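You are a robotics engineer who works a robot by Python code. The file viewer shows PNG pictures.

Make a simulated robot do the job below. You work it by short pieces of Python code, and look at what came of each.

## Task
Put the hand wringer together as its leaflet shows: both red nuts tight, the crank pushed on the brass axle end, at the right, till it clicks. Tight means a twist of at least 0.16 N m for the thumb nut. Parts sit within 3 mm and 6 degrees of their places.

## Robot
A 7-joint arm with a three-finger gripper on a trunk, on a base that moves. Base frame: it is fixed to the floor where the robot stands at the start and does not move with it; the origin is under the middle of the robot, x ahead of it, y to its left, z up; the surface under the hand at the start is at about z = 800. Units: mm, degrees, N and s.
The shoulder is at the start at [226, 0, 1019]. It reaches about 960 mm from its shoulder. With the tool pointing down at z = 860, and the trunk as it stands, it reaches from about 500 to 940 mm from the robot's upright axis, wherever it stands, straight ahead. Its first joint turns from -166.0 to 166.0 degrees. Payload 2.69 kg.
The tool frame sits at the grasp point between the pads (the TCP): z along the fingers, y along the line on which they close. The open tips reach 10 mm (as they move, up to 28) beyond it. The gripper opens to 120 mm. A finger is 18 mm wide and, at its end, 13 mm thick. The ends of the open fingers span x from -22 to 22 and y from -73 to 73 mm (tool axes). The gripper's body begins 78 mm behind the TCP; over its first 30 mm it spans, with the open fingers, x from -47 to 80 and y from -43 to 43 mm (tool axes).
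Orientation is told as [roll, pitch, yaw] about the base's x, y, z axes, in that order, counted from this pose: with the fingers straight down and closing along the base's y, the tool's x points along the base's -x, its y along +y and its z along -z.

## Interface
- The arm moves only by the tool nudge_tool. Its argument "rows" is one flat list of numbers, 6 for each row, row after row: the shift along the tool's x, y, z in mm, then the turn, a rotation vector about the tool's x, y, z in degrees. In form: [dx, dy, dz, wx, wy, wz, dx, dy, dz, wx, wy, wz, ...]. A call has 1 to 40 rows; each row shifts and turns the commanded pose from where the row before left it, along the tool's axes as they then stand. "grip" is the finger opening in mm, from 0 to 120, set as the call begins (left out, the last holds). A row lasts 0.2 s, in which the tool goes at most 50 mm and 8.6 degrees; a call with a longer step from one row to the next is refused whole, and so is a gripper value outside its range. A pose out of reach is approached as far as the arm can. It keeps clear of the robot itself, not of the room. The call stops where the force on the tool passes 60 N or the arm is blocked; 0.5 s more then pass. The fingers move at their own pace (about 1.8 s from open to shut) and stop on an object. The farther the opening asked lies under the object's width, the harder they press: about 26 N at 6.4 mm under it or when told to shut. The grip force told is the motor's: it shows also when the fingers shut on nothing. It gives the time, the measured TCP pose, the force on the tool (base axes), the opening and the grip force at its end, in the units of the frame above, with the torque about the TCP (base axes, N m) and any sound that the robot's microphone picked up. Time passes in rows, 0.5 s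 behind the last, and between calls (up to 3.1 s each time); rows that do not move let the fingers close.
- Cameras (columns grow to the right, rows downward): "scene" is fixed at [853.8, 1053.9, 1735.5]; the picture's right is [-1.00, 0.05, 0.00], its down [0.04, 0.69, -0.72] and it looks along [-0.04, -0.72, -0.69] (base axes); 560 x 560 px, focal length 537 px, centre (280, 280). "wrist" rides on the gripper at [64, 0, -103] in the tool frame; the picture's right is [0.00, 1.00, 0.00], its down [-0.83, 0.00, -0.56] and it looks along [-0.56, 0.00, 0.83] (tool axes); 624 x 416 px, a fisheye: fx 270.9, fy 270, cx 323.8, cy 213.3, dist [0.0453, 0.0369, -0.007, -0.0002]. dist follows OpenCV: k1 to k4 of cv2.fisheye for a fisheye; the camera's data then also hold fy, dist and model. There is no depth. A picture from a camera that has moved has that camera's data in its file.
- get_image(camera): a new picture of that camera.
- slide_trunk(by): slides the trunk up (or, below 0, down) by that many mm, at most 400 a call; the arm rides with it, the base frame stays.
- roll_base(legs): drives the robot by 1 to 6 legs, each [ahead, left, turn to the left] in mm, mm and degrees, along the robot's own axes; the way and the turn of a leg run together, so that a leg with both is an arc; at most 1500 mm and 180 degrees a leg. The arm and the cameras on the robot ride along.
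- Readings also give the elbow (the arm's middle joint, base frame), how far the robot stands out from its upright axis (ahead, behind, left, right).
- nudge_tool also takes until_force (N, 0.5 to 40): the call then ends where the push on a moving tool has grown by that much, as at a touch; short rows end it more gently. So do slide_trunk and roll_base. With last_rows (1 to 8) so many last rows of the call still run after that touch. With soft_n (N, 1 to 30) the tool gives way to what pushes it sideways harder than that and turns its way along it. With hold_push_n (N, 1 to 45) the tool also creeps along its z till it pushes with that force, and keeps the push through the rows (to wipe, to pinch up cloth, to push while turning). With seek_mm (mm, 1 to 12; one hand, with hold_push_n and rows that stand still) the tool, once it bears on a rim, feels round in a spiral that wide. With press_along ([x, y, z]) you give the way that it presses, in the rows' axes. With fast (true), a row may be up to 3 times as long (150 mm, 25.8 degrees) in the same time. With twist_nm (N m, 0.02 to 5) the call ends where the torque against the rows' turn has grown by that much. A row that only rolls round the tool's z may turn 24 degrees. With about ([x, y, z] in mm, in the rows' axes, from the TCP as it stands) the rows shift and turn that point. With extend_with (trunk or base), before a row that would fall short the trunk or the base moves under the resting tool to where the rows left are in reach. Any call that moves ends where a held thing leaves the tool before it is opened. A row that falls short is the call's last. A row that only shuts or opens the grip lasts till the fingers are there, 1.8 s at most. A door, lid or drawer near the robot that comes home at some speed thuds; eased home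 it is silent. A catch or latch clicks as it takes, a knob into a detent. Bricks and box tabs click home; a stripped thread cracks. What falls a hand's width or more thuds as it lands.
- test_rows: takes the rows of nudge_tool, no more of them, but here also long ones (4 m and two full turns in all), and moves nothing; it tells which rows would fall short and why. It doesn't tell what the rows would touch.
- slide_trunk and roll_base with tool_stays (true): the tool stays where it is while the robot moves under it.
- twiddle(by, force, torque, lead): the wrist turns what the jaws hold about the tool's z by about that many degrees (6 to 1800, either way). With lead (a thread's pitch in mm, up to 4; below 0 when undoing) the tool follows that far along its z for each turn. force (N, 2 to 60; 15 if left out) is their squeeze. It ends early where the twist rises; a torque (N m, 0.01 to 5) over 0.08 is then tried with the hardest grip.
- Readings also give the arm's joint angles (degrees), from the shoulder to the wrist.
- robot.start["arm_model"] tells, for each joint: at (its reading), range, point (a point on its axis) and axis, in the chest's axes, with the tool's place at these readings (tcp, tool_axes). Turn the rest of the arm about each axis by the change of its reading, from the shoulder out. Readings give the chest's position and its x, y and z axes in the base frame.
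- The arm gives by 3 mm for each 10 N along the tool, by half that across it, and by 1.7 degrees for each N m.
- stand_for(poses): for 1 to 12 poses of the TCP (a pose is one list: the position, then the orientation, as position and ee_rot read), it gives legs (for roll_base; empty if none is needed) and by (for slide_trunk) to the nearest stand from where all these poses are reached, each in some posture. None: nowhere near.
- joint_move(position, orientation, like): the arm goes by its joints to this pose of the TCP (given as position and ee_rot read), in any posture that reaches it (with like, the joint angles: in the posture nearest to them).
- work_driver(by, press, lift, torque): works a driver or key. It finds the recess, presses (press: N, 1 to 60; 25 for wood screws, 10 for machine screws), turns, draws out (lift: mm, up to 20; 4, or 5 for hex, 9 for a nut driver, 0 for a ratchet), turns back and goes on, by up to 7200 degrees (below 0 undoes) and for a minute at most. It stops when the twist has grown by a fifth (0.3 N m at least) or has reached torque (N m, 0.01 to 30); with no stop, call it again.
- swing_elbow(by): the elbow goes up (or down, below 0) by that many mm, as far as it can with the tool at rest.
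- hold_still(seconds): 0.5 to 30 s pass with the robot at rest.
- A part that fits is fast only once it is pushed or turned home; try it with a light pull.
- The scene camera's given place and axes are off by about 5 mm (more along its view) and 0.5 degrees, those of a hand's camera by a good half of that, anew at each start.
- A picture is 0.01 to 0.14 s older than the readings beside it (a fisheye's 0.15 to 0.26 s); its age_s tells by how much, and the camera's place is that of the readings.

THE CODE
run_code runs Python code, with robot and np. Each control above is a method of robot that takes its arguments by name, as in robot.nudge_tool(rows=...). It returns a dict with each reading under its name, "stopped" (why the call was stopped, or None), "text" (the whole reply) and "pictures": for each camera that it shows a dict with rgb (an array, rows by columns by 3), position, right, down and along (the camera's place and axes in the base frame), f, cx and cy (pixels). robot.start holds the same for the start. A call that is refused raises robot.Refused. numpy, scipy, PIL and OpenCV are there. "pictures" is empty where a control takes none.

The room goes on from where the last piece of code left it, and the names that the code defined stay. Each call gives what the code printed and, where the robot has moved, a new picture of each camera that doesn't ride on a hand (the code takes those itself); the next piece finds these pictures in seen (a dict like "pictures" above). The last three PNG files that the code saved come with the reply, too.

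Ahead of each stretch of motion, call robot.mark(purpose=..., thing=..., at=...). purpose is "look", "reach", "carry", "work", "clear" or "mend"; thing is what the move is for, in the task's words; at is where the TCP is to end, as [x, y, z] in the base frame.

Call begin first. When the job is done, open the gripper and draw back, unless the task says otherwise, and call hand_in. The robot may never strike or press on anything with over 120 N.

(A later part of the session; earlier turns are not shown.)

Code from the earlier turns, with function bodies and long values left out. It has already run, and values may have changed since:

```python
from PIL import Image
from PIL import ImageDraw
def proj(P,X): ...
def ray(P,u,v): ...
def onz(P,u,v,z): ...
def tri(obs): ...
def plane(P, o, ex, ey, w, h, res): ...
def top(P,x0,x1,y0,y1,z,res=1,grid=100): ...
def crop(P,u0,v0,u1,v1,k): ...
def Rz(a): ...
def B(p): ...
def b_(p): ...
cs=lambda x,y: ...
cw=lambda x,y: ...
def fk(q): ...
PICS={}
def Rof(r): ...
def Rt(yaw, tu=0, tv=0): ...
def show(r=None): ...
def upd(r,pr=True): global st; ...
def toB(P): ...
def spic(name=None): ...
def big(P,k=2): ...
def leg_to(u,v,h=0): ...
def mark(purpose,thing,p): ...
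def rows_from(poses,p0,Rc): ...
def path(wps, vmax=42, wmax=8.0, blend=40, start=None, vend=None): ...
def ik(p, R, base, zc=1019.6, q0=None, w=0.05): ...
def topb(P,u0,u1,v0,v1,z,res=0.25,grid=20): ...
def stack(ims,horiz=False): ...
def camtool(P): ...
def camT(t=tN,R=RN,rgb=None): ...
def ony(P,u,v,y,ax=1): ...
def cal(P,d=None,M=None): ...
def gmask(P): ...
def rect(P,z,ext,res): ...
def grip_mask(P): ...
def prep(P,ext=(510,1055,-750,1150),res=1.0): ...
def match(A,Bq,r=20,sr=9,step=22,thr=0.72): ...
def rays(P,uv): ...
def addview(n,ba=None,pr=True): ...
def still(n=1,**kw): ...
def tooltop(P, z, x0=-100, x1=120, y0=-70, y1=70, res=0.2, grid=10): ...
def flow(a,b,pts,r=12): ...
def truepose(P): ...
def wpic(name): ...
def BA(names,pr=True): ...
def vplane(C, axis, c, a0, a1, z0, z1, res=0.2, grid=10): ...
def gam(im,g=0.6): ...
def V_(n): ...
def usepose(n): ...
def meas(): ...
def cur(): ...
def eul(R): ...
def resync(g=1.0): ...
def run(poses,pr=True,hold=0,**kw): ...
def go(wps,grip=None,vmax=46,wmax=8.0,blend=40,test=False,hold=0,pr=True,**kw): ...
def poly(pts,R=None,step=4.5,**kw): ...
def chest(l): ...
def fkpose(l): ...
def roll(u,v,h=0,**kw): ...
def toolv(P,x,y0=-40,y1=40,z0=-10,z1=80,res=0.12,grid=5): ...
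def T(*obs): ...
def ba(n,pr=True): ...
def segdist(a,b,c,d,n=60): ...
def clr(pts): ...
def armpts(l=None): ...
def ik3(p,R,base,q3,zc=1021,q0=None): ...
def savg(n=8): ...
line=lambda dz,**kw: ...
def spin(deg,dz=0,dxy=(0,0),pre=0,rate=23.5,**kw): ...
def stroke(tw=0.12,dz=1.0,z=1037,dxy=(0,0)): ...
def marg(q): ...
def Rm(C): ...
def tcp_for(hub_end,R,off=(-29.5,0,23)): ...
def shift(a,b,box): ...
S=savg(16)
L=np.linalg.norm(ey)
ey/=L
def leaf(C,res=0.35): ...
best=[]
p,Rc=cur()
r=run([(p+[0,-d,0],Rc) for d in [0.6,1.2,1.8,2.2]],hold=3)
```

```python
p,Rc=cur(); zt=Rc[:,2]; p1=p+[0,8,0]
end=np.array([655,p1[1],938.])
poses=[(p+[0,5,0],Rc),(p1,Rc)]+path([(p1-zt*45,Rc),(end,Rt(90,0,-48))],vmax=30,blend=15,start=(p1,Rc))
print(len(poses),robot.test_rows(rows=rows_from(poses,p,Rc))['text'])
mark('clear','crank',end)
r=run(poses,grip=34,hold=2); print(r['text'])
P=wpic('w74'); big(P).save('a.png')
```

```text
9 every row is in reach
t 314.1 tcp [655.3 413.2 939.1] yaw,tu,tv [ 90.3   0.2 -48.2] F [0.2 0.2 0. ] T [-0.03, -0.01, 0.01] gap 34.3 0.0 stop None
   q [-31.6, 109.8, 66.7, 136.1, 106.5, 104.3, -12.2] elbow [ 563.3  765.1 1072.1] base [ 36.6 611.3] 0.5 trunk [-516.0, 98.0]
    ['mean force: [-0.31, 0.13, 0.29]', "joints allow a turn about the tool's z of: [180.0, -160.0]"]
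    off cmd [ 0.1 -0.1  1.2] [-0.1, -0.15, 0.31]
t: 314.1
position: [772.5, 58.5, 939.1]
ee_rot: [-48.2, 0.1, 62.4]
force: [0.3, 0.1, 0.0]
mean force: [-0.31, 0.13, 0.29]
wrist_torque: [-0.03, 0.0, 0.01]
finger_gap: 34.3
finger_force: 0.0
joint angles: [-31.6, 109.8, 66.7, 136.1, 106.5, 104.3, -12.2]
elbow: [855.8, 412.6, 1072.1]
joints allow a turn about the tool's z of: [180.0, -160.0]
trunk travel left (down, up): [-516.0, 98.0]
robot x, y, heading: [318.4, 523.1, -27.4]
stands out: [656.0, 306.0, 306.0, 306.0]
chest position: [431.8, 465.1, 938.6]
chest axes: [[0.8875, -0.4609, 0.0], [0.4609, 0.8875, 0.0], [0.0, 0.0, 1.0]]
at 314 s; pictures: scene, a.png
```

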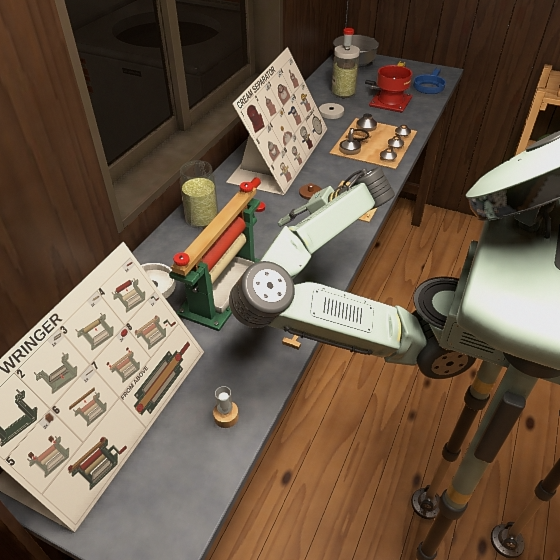

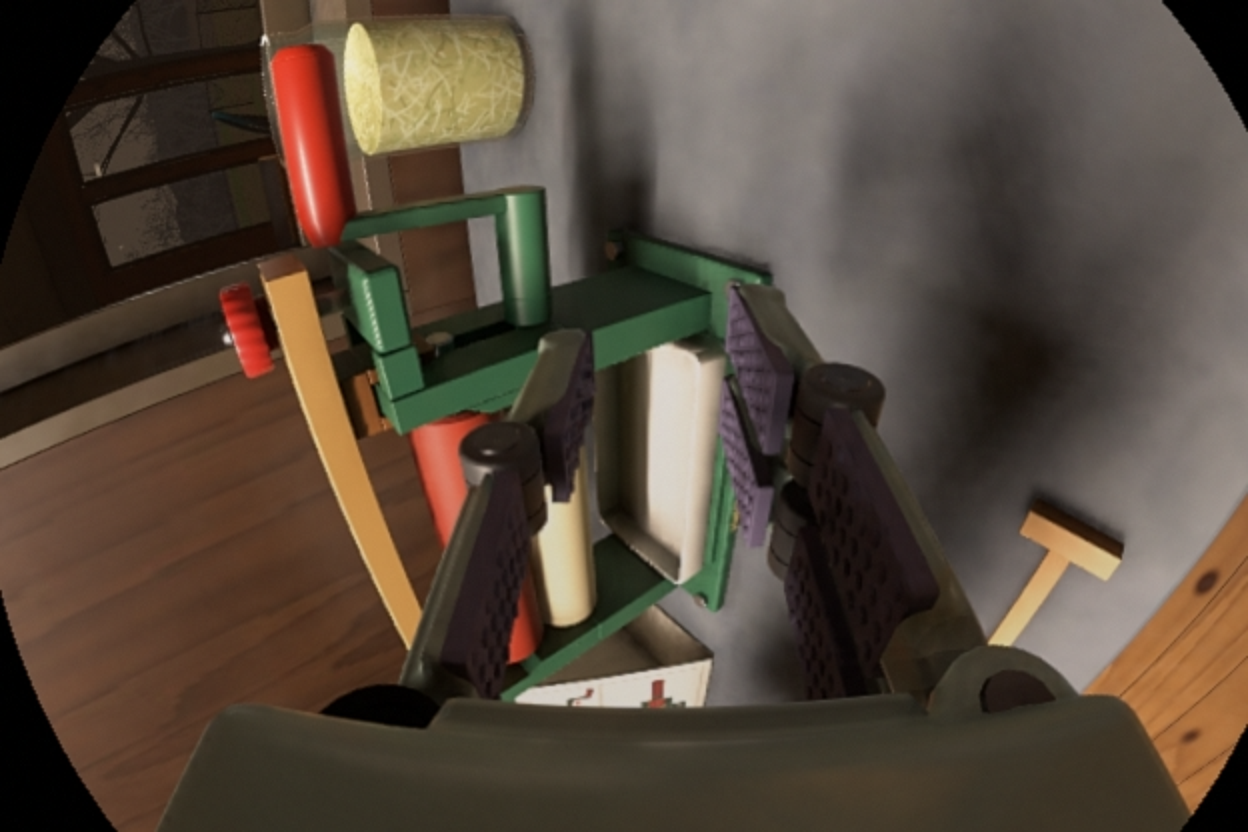

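```python
C=V_('w74'); print(C['position'])
def overlay(C,lines,box,k):
    im=gam(crop(C,*box,k),0.7); d=ImageDraw.Draw(im)
    for L in lines:
        uv=(proj(C,np.array(L,float))+0.5-box[:2])*k; d.line([tuple(x) for x in uv],fill=(0,255,255))
    return im
def cyl(C,u,z,v0,v1,r):
    d=np.array([u-C['position'][0],z-C['position'][2]]); D=np.linalg.norm(d); d/=D; n=np.array([-d[1],d[0]]); out=[]
    for s in (1,-1):
        o=-d*r*r/D+s*n*r*np.sqrt(1-r*r/D/D); out.append([[u+o[0],v,z+o[1]] for v in np.linspace(v0,v1,12)])
    for v in (v0,v1): out.append([[u+r*np.cos(a),v,z+r*np.sin(a)] for a in np.linspace(0,2*np.pi,40)])
    return out
def crank_lines(C,phi,ax=(782.7,899.5)):
    hu,hz=ax[0]-75*np.sin(np.radians(phi)),ax[1]+75*np.cos(np.radians(phi))
    return cyl(C,ax[0],ax[1],383.3,439.3,11)+cyl(C,hu,hz,320.5,385,11)
overlay(C,crank_lines(C,-12),np.array([100,10,300,200]),6).save('a.png')
S=savg(); overlay(S,crank_lines(S,-12),np.array([215,160,295,240]),10).save('b.png')
gam(vplane(C,'u',782,380,460,950,1030,0.1,10),0.6).save('c.png')
```

```text
[ 582.6  348.3 1009.7]
at 314 s; pictures: a.png, b.png, c.png
```

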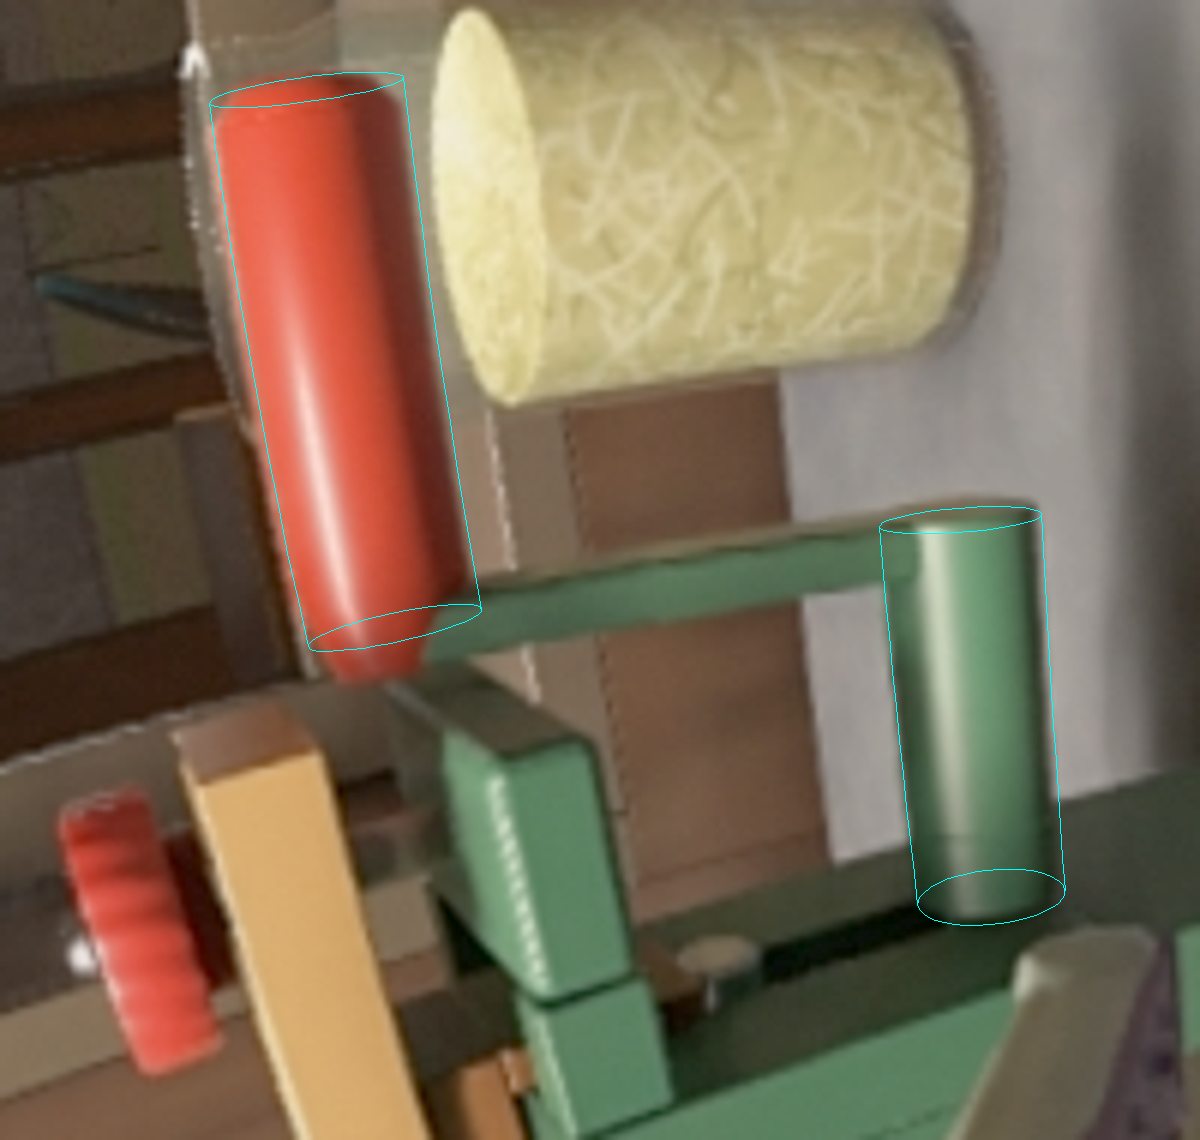

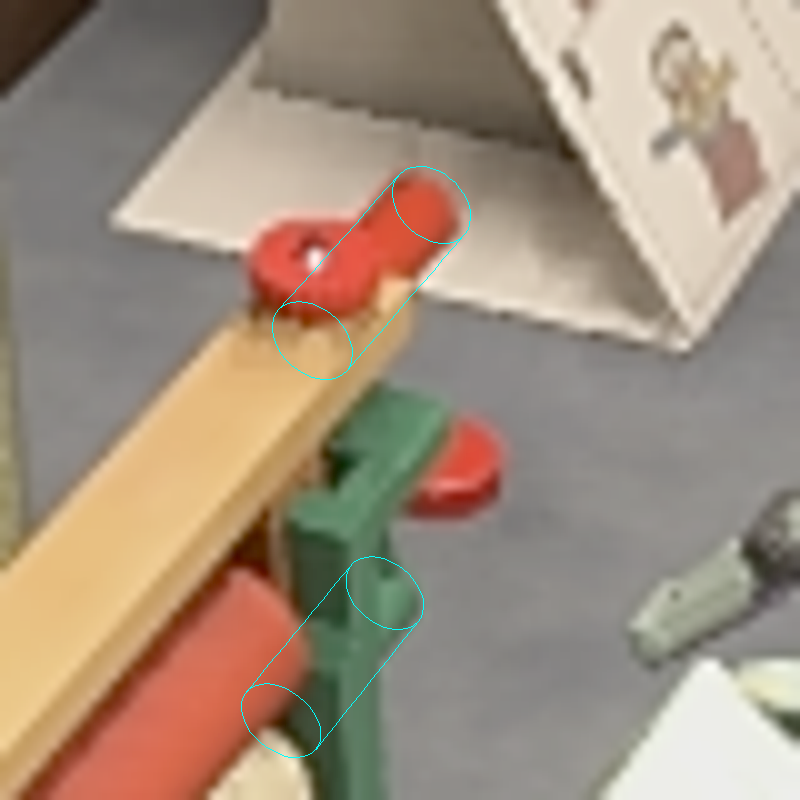

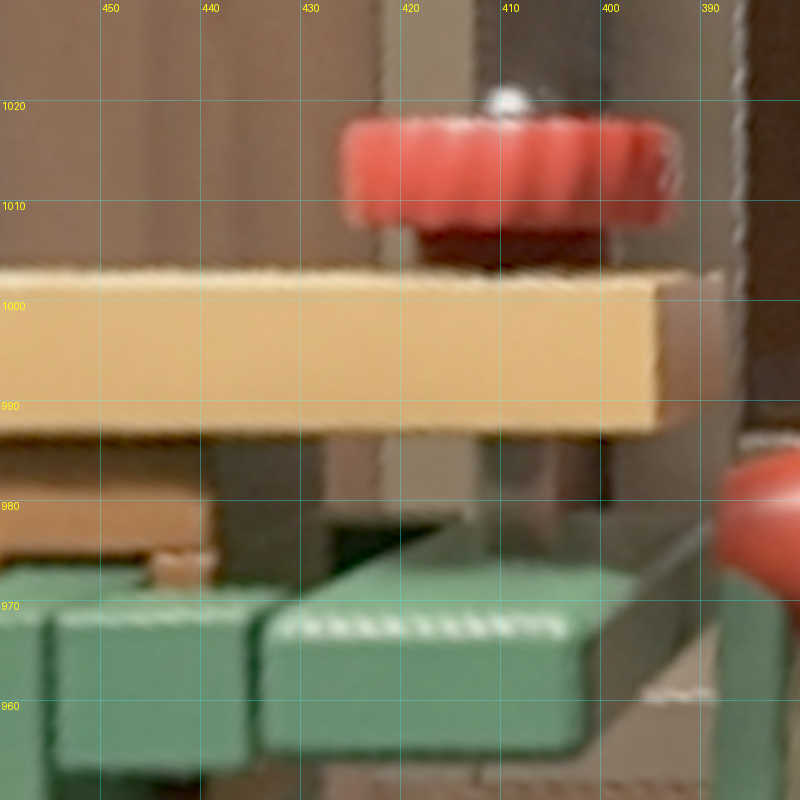

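```python
AX=np.array([782.7,346,899.5])
def hpose(phi,th,out=0,AX=AX):
    R=Rt(90,0,-th); H=AX+75*np.array([-np.sin(np.radians(phi)),0,np.cos(np.radians(phi))])
    return H-R[:,2]*(21+out),R
g=hpose(-12.5,15); g0=hpose(-12.5,15,45)
wps=[([700,362,1020],Rt(90,0,-28)),g0,g]
arc=[hpose(f,15+17*(f+12.5)/192.5) for f in np.linspace(-12.5,180,20)[1:]]
ps=path(wps,36,8,25)
print(len(ps),robot.test_rows(rows=rows_from(ps+arc,*cur()))['text'])
mark('reach','crank handle',g[0])
r=run(ps,grip=46,hold=3)
P=wpic('w75'); big(P).save('a.png'); gam(tooltop(P,21,-70,45,-45,45,0.14,10),0.7).save('b.png')
```

```text
8 every row is in reach
t 316.4 tcp [794.1 347.9 993.4] yaw,tu,tv [ 90.5   0.1 -14.8] F [-0.6  0.6 -0.1] T [0.05, 0.01, 0.0] gap 46.5 0.1 stop None
   q [-11.1, 110.1, 70.7, 76.4, 88.2, 107.2, 22.9] elbow [ 598.8  649.2 1076.2] base [ 36.6 611.3] 0.5 trunk [-516.0, 98.0]
    ['mean force: [0.03, 0.09, 0.04]', "joints allow a turn about the tool's z of: [140.0, -190.0]"]
    off cmd [0.9 1.1 0.3] [-0.07, 0.24, 0.49]
at 316 s; pictures: scene, a.png, b.png
```

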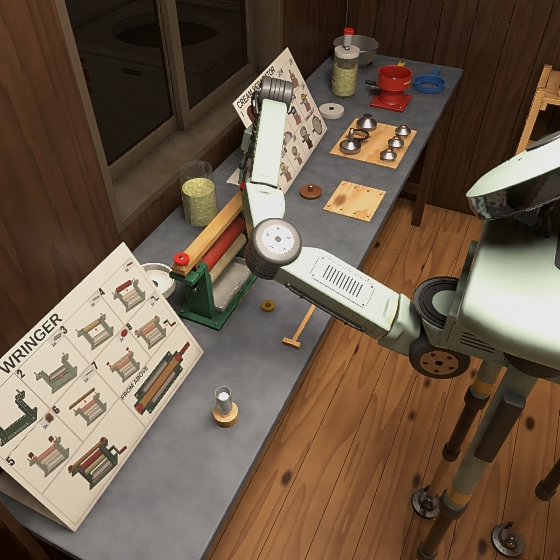

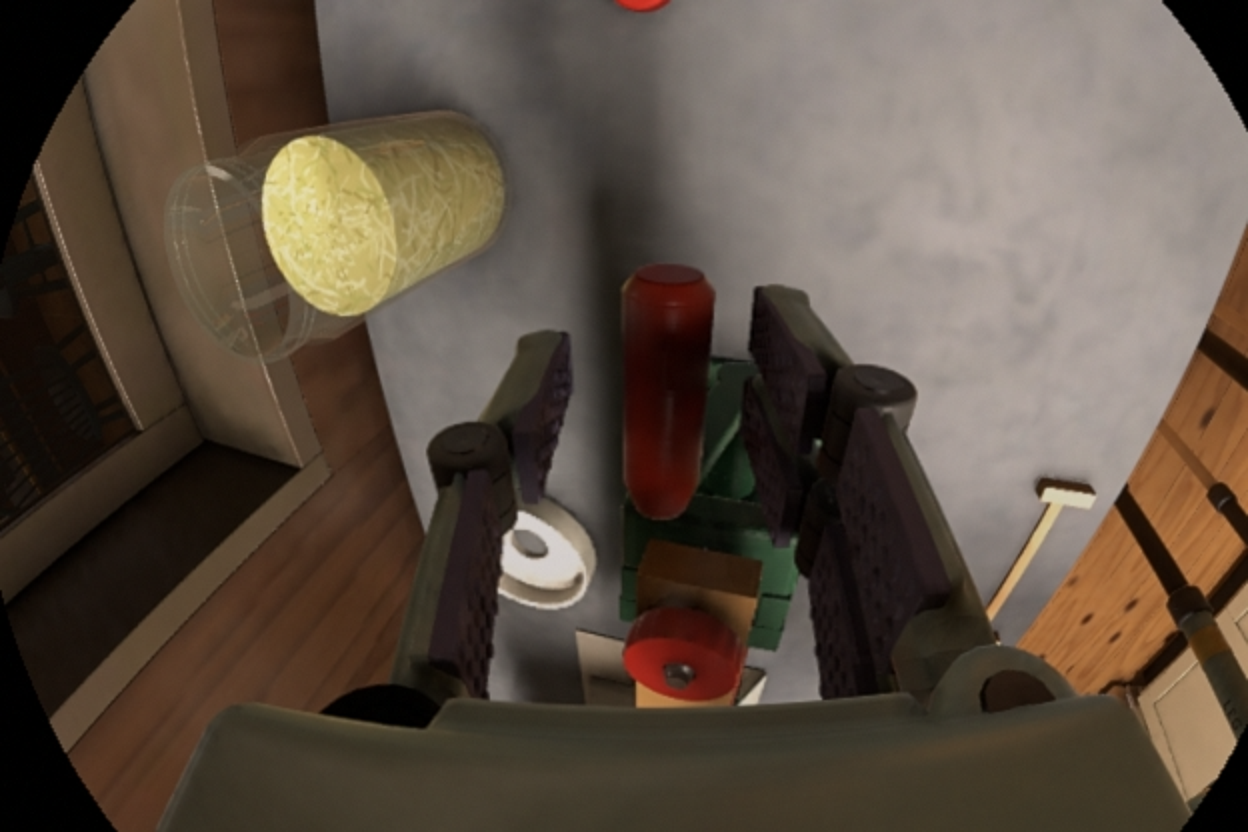

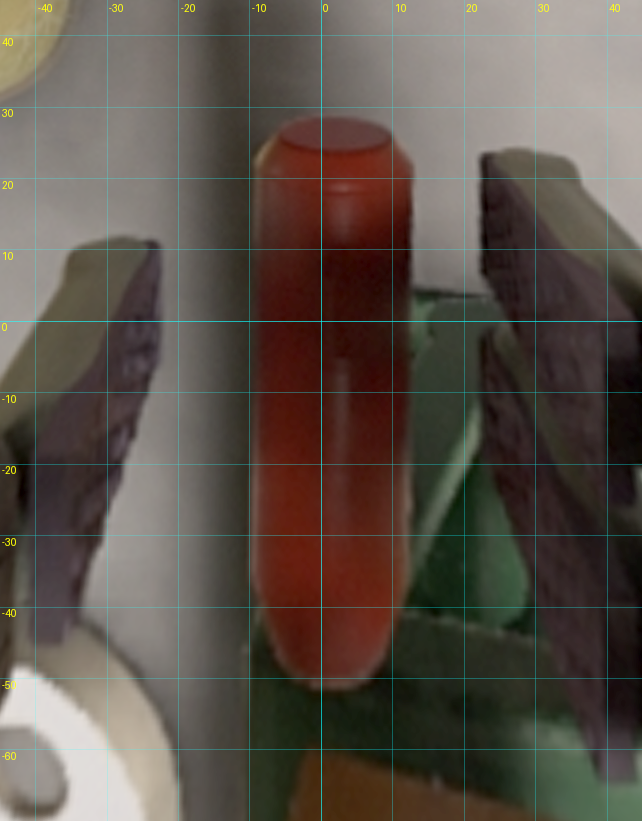

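```python
mark('work','turn the crank down as the leaflet shows',hpose(180,32)[0])
thf=lambda f:15+17*(f+12.5)/192.5
fs=[-12.5,-12,-10,-7,-3,2,8,15,22,29,36,43,50]
r=run([hpose(f,thf(f)) for f in fs],grip=26,until_force=5,hold=1); print(r['text'])
P=wpic('w76'); big(P).save('a.png'); gam(tooltop(P,21,-70,45,-45,45,0.14,10),0.7).save('b.png')
```

```text
t 320.8 tcp [719.6 346.6 967.8] yaw,tu,tv [ 90.5   0.2 -20.3] F [0.1 0.3 0.5] T [-0.02, -0.01, 0.01] gap 26.4 0.2 stop None
   q [-17.0, 108.6, 67.9, 98.8, 88.5, 106.1, 7.2] elbow [ 594.6  682.6 1066.5] base [ 36.6 611.3] 0.5 trunk [-516.0, 98.0]
    ["joints allow a turn about the tool's z of: [160.0, -180.0]"]
    off cmd [1.3 0.1 0.2] [-0.05, 0.14, 0.47]
t: 320.8
position: [798.2, -30.4, 967.8]
ee_rot: [-20.3, 0.0, 62.6]
force: [0.2, 0.2, 0.5]
wrist_torque: [-0.02, 0.0, 0.01]
finger_gap: 26.4
finger_force: 0.2
joint angles: [-17.0, 108.6, 67.9, 98.8, 88.5, 106.1, 7.2]
elbow: [844.9, 325.0, 1066.5]
joints allow a turn about the tool's z of: [160.0, -180.0]
trunk travel left (down, up): [-516.0, 98.0]
robot x, y, heading: [318.4, 523.1, -27.4]
stands out: [712.0, 306.0, 306.0, 358.0]
chest position: [431.9, 464.5, 938.2]
chest axes: [[0.8875, -0.4609, 0.0], [0.4609, 0.8875, 0.0], [0.0, 0.0, 1.0]]
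at 321 s; pictures: scene, a.png, b.png
```

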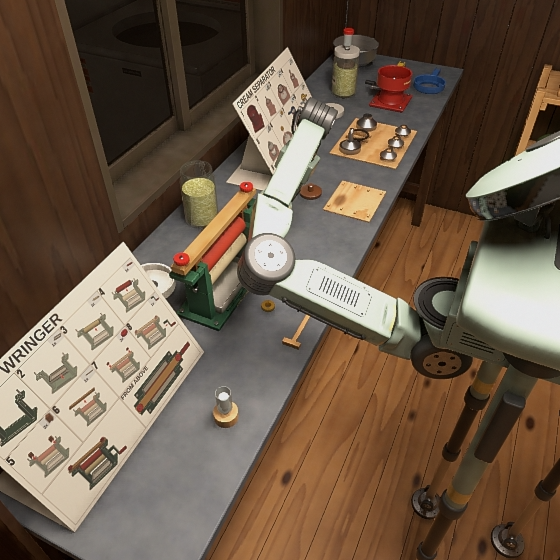

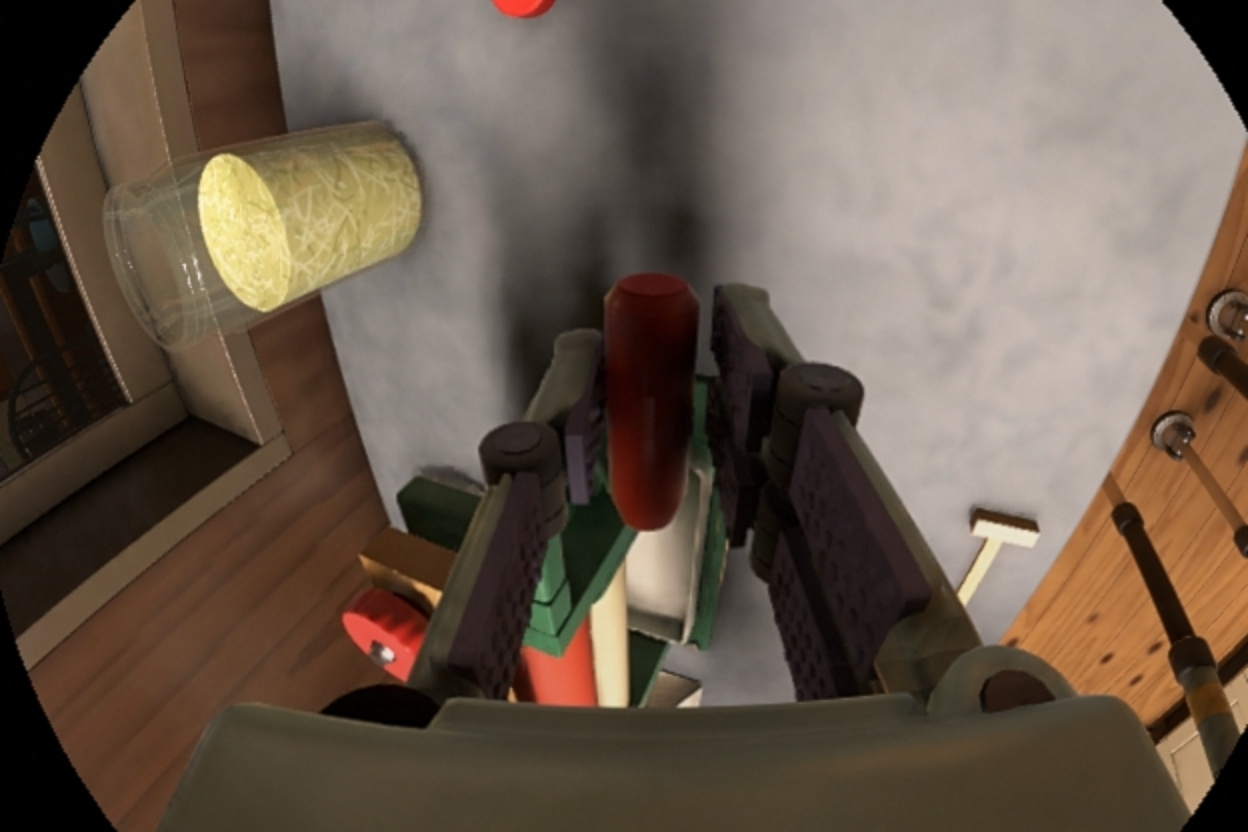

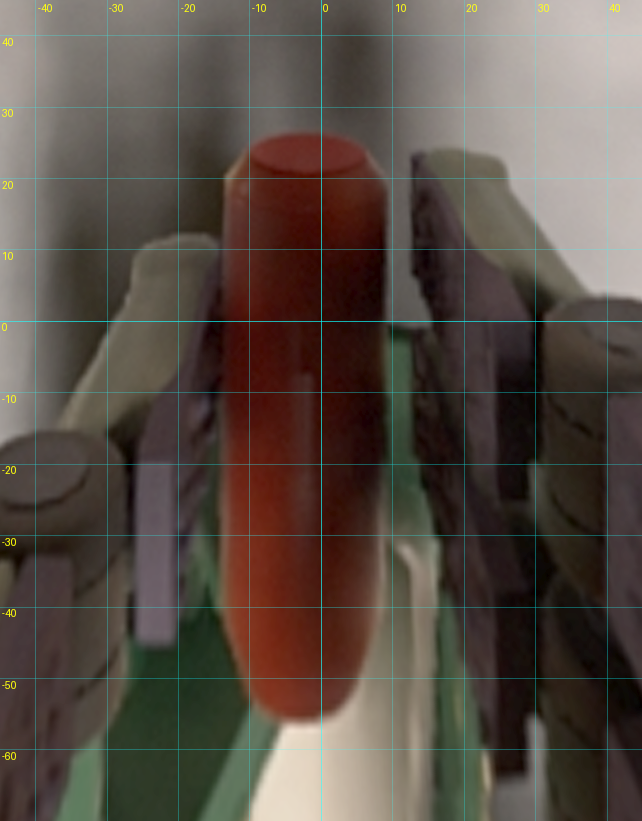

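```python
fs=list(np.linspace(50,180,24)); fs=[47]+fs
r=run([hpose(f,thf(f),AX=AX+[-0.6,0,0]) for f in fs],grip=20.5,until_force=7,hold=2); print(r['text'])
P=wpic('w77'); big(P).save('a.png'); gam(tooltop(P,21,-70,45,-45,45,0.14,10),0.7).save('b.png')
```

```text
t 325.2 tcp [702.3 346.9 890. ] yaw,tu,tv [ 90.1   0.  -25.5] F [-1.9 -0.2 -1.2] T [0.04, 0.02, -0.04] gap 21.2 1.9 stop stopped in row 14: the held thing left the tool; the commanded pose is now the measured one
   q [-20.5, 107.1, 75.9, 112.0, 94.5, 97.3, -1.1] elbow [ 595.1  705.2 1052.8] base [ 36.6 611.3] 0.5 trunk [-515.0, 98.0]
    ["joints allow a turn about the tool's z of: [170.0, -170.0]", 'stopped in row 14: the held thing left the tool; the commanded pose is now the measured one']
t: 325.2
position: [783.0, -22.1, 890.0]
ee_rot: [-25.5, 0.0, 62.2]
force: [-1.8, 0.7, -1.2]
wrist_torque: [0.04, 0.0, -0.04]
finger_gap: 21.2
finger_force: 1.9
joint angles: [-20.5, 107.1, 75.9, 112.0, 94.5, 97.3, -1.1]
elbow: [855.9, 344.8, 1052.8]
joints allow a turn about the tool's z of: [170.0, -170.0]
trunk travel left (down, up): [-515.0, 98.0]
robot x, y, heading: [318.4, 523.1, -27.4]
stands out: [696.0, 306.0, 306.0, 358.0]
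chest position: [431.9, 464.5, 938.2]
chest axes: [[0.8875, -0.4608, 0.0001], [0.4608, 0.8875, 0.0001], [-0.0002, 0.0, 1.0]]
stopped in row 14: the held thing left the tool; the commanded pose is now the measured one
at 325 s; pictures: scene, a.png, b.png
```

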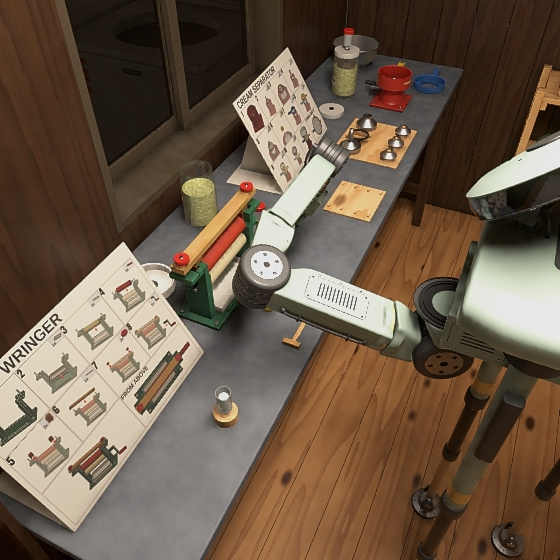

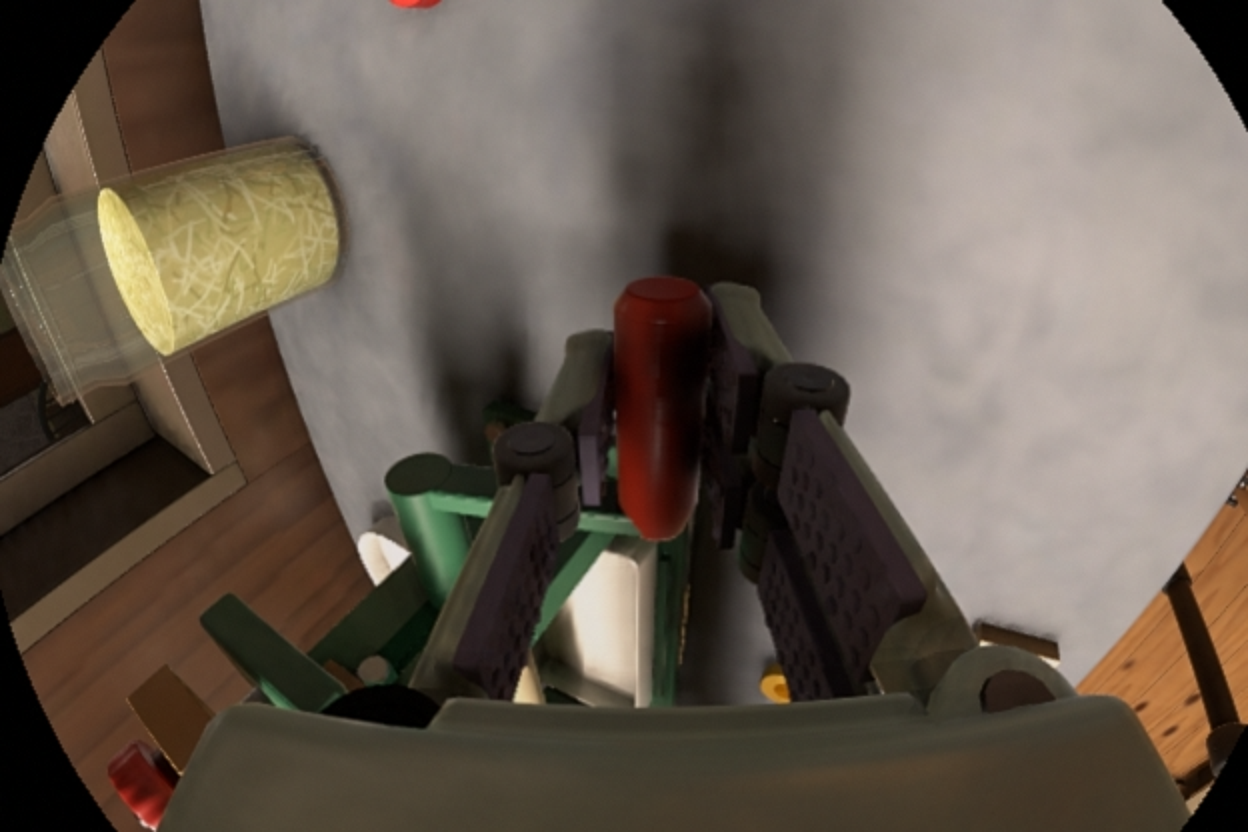

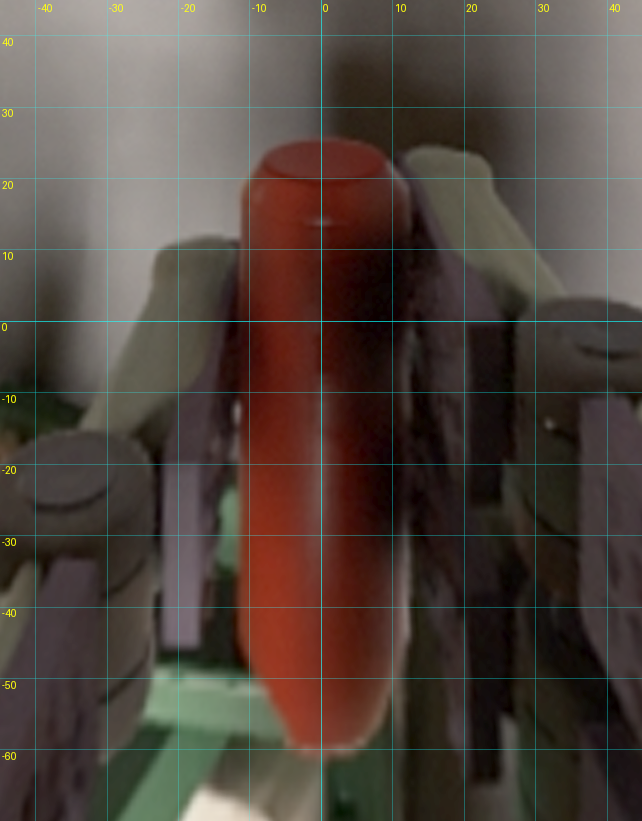

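```python
fs=[113,113]+list(np.linspace(113,180,13)[1:])
ps=[hpose(f,thf(f),AX=AX+[-0.6,0.5,0]) for f in fs]; print(ps[0][0],cur()[0])
r=run(ps,grip=19.3,until_force=8,hold=2); print(r['text'])
P=wpic('w78'); big(P).save('a.png'); gam(tooltop(P,21,-70,45,-45,45,0.14,10),0.7).save('b.png')
```

```text
[703.8 346.5 889.1] [702.7 346.1 890.4]
t 327.9 tcp [719.9 345.9 859.2] yaw,tu,tv [ 90.    0.1 -27.8] F [-4.5 -2.4 -0.1] T [-0.1, 0.05, 0.01] gap 20.8 7.3 stop stopped in row 8: the force on the tool changed by as much as was asked; the commanded pose now lies on the row's line, as far along as the tool got
   q [-20.8, 105.4, 80.2, 112.9, 99.8, 94.1, -1.8] elbow [ 600.1  707.7 1042.9] base [ 36.6 611.3] 0.5 trunk [-515.0, 98.0]
    ["joints allow a turn about the tool's z of: [170.0, -170.0]", "stopped in row 8: the force on the tool changed by as much as was asked; the commanded pose now lies on the row's line, as far along as the tool got"]
t: 327.9
position: [798.1, -31.2, 859.2]
ee_rot: [-27.8, -0.1, 62.2]
force: [-5.1, 0.0, -0.1]
wrist_torque: [-0.06, 0.09, 0.01]
finger_gap: 20.8
finger_force: 7.3
joint angles: [-20.8, 105.4, 80.2, 112.9, 99.8, 94.1, -1.8]
elbow: [861.5, 344.6, 1042.9]
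joints allow a turn about the tool's z of: [170.0, -170.0]
trunk travel left (down, up): [-515.0, 98.0]
robot x, y, heading: [318.4, 523.1, -27.4]
stands out: [714.0, 306.0, 306.0, 358.0]
chest position: [432.0, 464.3, 938.2]
chest axes: [[0.8874, -0.4609, -0.0002], [0.4609, 0.8874, 0.0002], [0.0001, -0.0003, 1.0]]
stopped in row 8: the force on the tool changed by as much as was asked; the commanded pose now lies on the row's line, as far along as the tool got
at 328 s; pictures: scene, a.png, b.png
```

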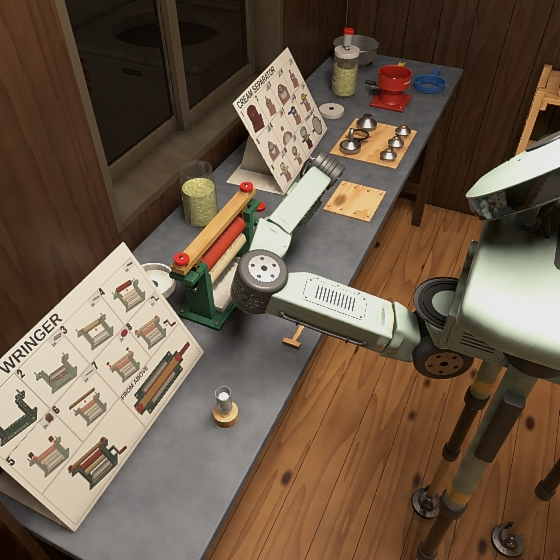

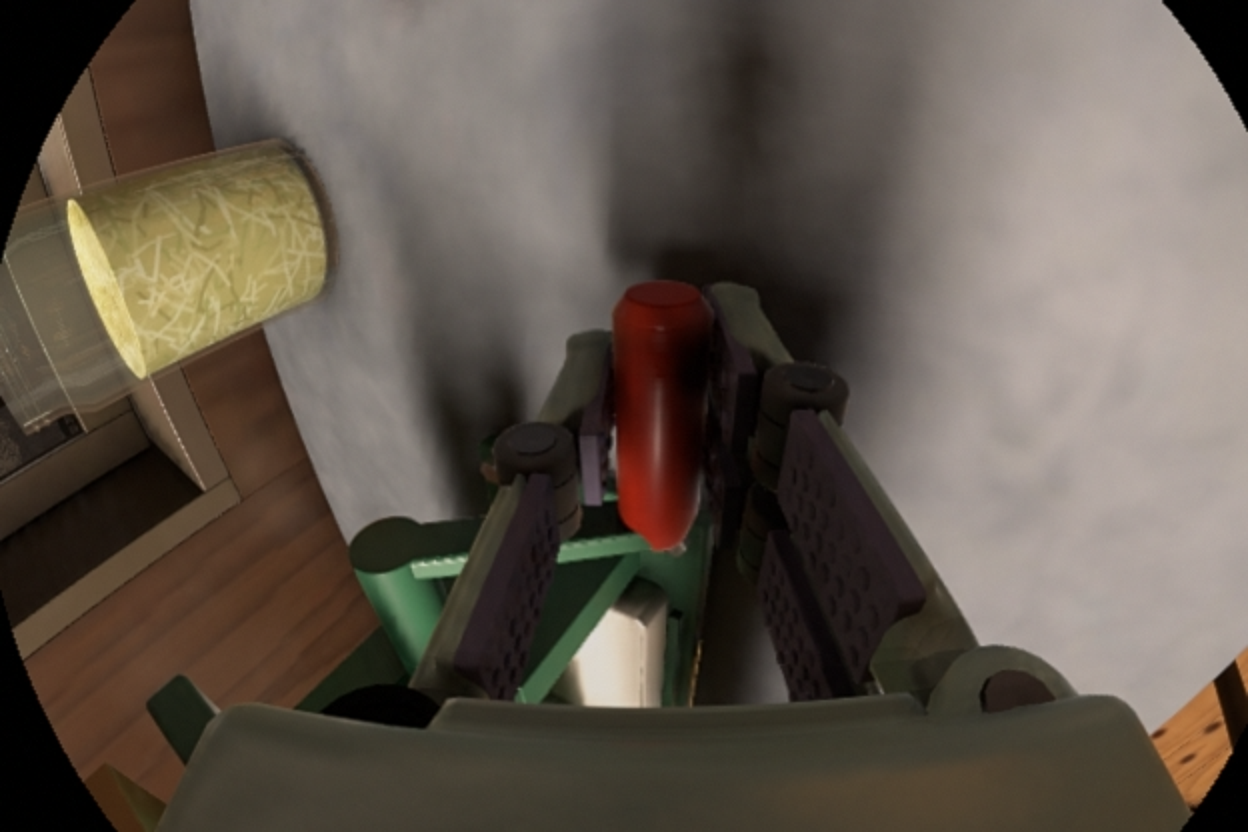

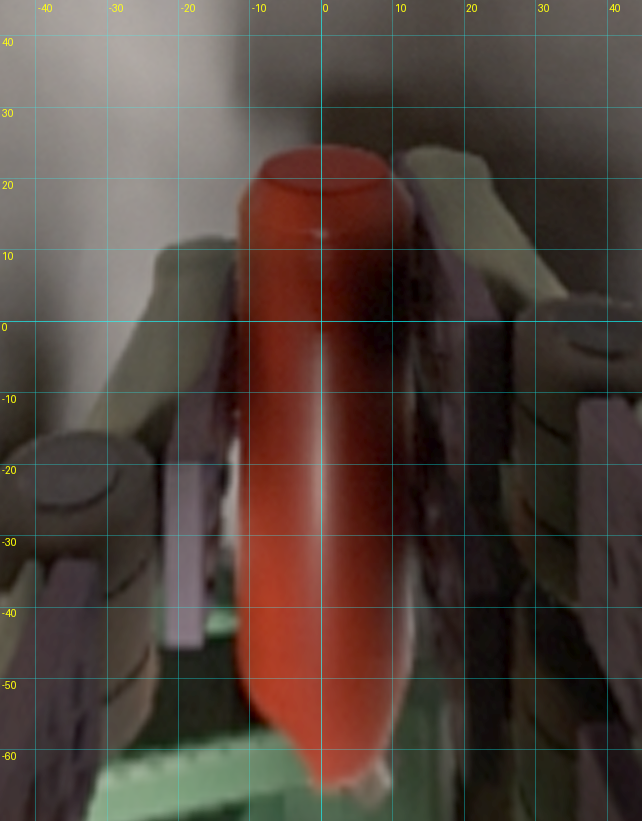

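```python
def hp2(phi,th,depth,y,v=344):
    R=Rt(90,0,-th); H=np.array([782.4,v,899.5])+75*np.array([-np.sin(np.radians(phi)),0,np.cos(np.radians(phi))])
    return H-R[:,2]*depth-R[:,1]*y,R
ps=[hp2(128,27.8,7,0,346),hp2(128,25,12,0,345.5),hp2(128,21,18,0.5,344.5),hp2(129,17,23,1.5)]
for f in np.linspace(0,1,10)[1:]:
    ps.append(hp2(129+51*f,17+10*f,23.5-5*f,2))
print(ps[0][0],cur()[0],ps[-1][0])
r=run(ps,grip=26,hold=3); print(r['text'])
P=wpic('w79'); big(P).save('a.png'); C=V_('w79')
overlay(C,crank_lines(C,180),np.array([230,120,420,350]),5).save('b.png')
```

```text
[720.  346.  859.5] [722.7 346.5 861.7] [775.8 344.  841.9]
t 331.1 tcp [777.  345.2 842.1] yaw,tu,tv [ 90.    0.1 -26.8] F [-1.2 -0.1 -0.9] T [0.01, 0.0, 0.0] gap 25.9 0.4 stop None
   q [-19.4, 103.4, 83.7, 103.8, 102.2, 90.3, 5.7] elbow [ 603.2  700.5 1026.4] base [ 36.6 611.3] 0.5 trunk [-515.0, 98.0]
    ['mean force: [-0.75, 0.0, -1.27]', "joints allow a turn about the tool's z of: [160.0, -190.0]"]
    off cmd [ 0.8  0.8 -0. ] [0.08, 0.19, 0.0]
t: 331.1
position: [848.2, -58.5, 842.1]
ee_rot: [-26.8, -0.1, 62.1]
force: [-1.1, 0.5, -0.9]
mean force: [-0.75, 0.0, -1.27]
wrist_torque: [0.01, 0.0, 0.0]
finger_gap: 25.9
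finger_force: 0.4
joint angles: [-19.4, 103.4, 83.7, 103.8, 102.2, 90.3, 5.7]
elbow: [860.9, 336.8, 1026.4]
joints allow a turn about the tool's z of: [160.0, -190.0]
trunk travel left (down, up): [-515.0, 98.0]
robot x, y, heading: [318.4, 523.1, -27.4]
stands out: [771.0, 306.0, 306.0, 359.0]
chest position: [431.9, 464.5, 938.2]
chest axes: [[0.8875, -0.4609, 0.0], [0.4609, 0.8875, 0.0], [0.0, 0.0, 1.0]]
at 331 s; pictures: scene, a.png, b.png
```

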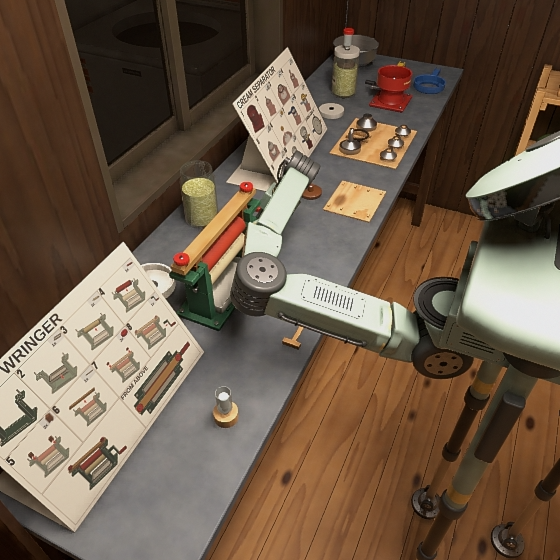

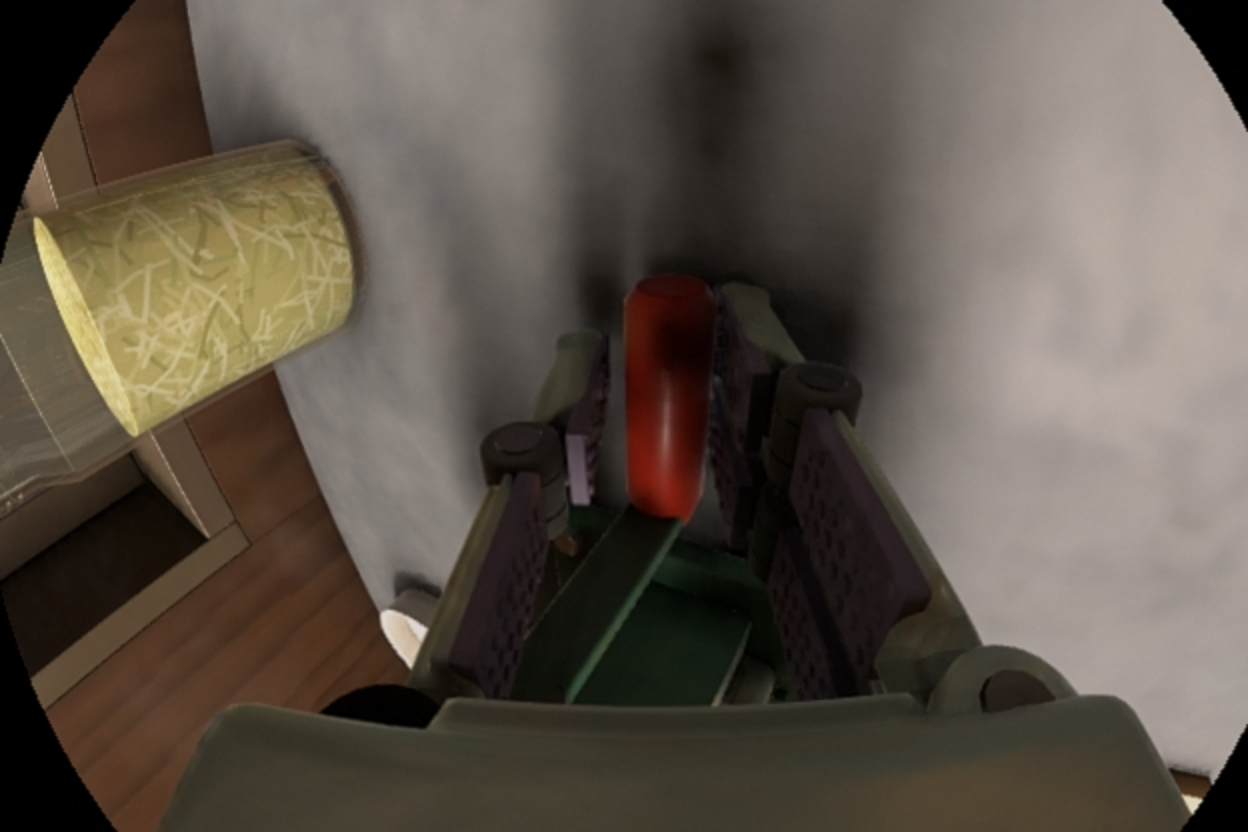

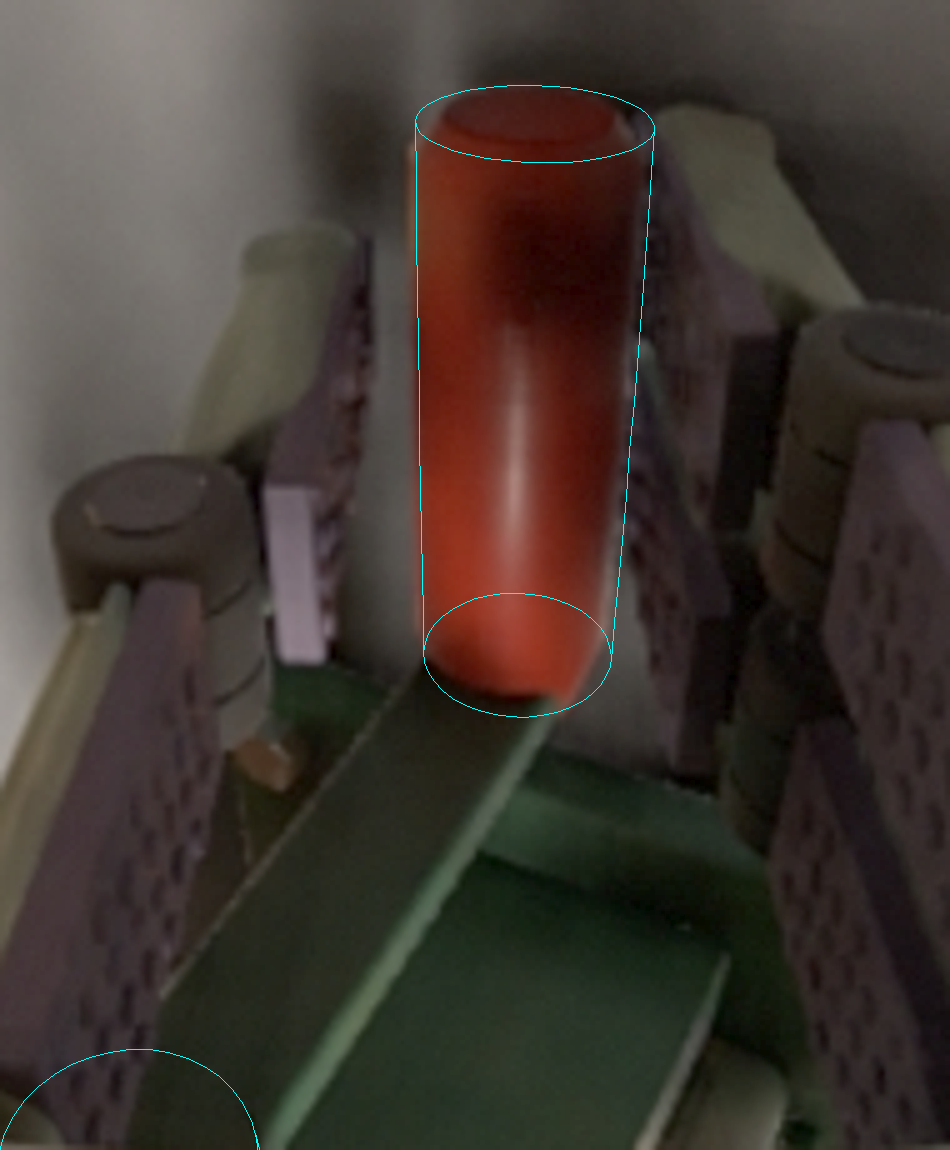

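```python
p,Rc=cur(); end=np.array([620,335,985.]); mark('clear','crank handle',end)
r=run([(p+Rc[:,1]*1.0-Rc[:,2]*d,Rc) for d in [2,14,38,62]],grip=32)
r=go([(end,Rt(90,0,-45))],grip=90,hold=3)
P=wpic('w80'); big(P).save('a.png'); C=V_('w80')
overlay(C,crank_lines(C,180),np.array([180,90,400,330]),5).save('b.png')
S=savg(16); crop(S,130,150,350,440,4).save('c.png')
```

```text
t 332.4 tcp [747.  345.  895.9] yaw,tu,tv [ 90.1   0.  -27. ] F [ 0.2 -0.7 -0.4] T [0.0, 0.01, -0.01] gap 32.0 0.0 stop None
   q [-20.0, 107.9, 78.1, 105.4, 96.5, 94.6, 4.6] elbow [ 593.5  700.4 1056.9] base [ 36.6 611.3] 0.5 trunk [-515.0, 98.0]
    ["joints allow a turn about the tool's z of: [160.0, -180.0]"]
    off cmd [ 0.4  0.8 -0.3] [-0.02, -0.01, 0.07]
t 334.1 tcp [618.8 336.2 985. ] yaw,tu,tv [ 90.4   0.2 -44.8] F [-0.3 -0.4  0. ] T [0.02, 0.0, -0.03] gap 90.2 0.0 stop None
   q [-18.5, 121.0, 66.8, 124.3, 94.6, 104.7, -16.5] elbow [ 561.7  681.9 1133.6] base [ 36.6 611.3] 0.5 trunk [-515.0, 98.0]
    ['mean force: [0.24, 0.4, 0.51]', "joints allow a turn about the tool's z of: [180.0, -150.0]"]
    off cmd [-1.1  1.1  0.8] [-0.13, 0.17, 0.35]
at 334 s; pictures: scene, a.png, b.png, c.png
```

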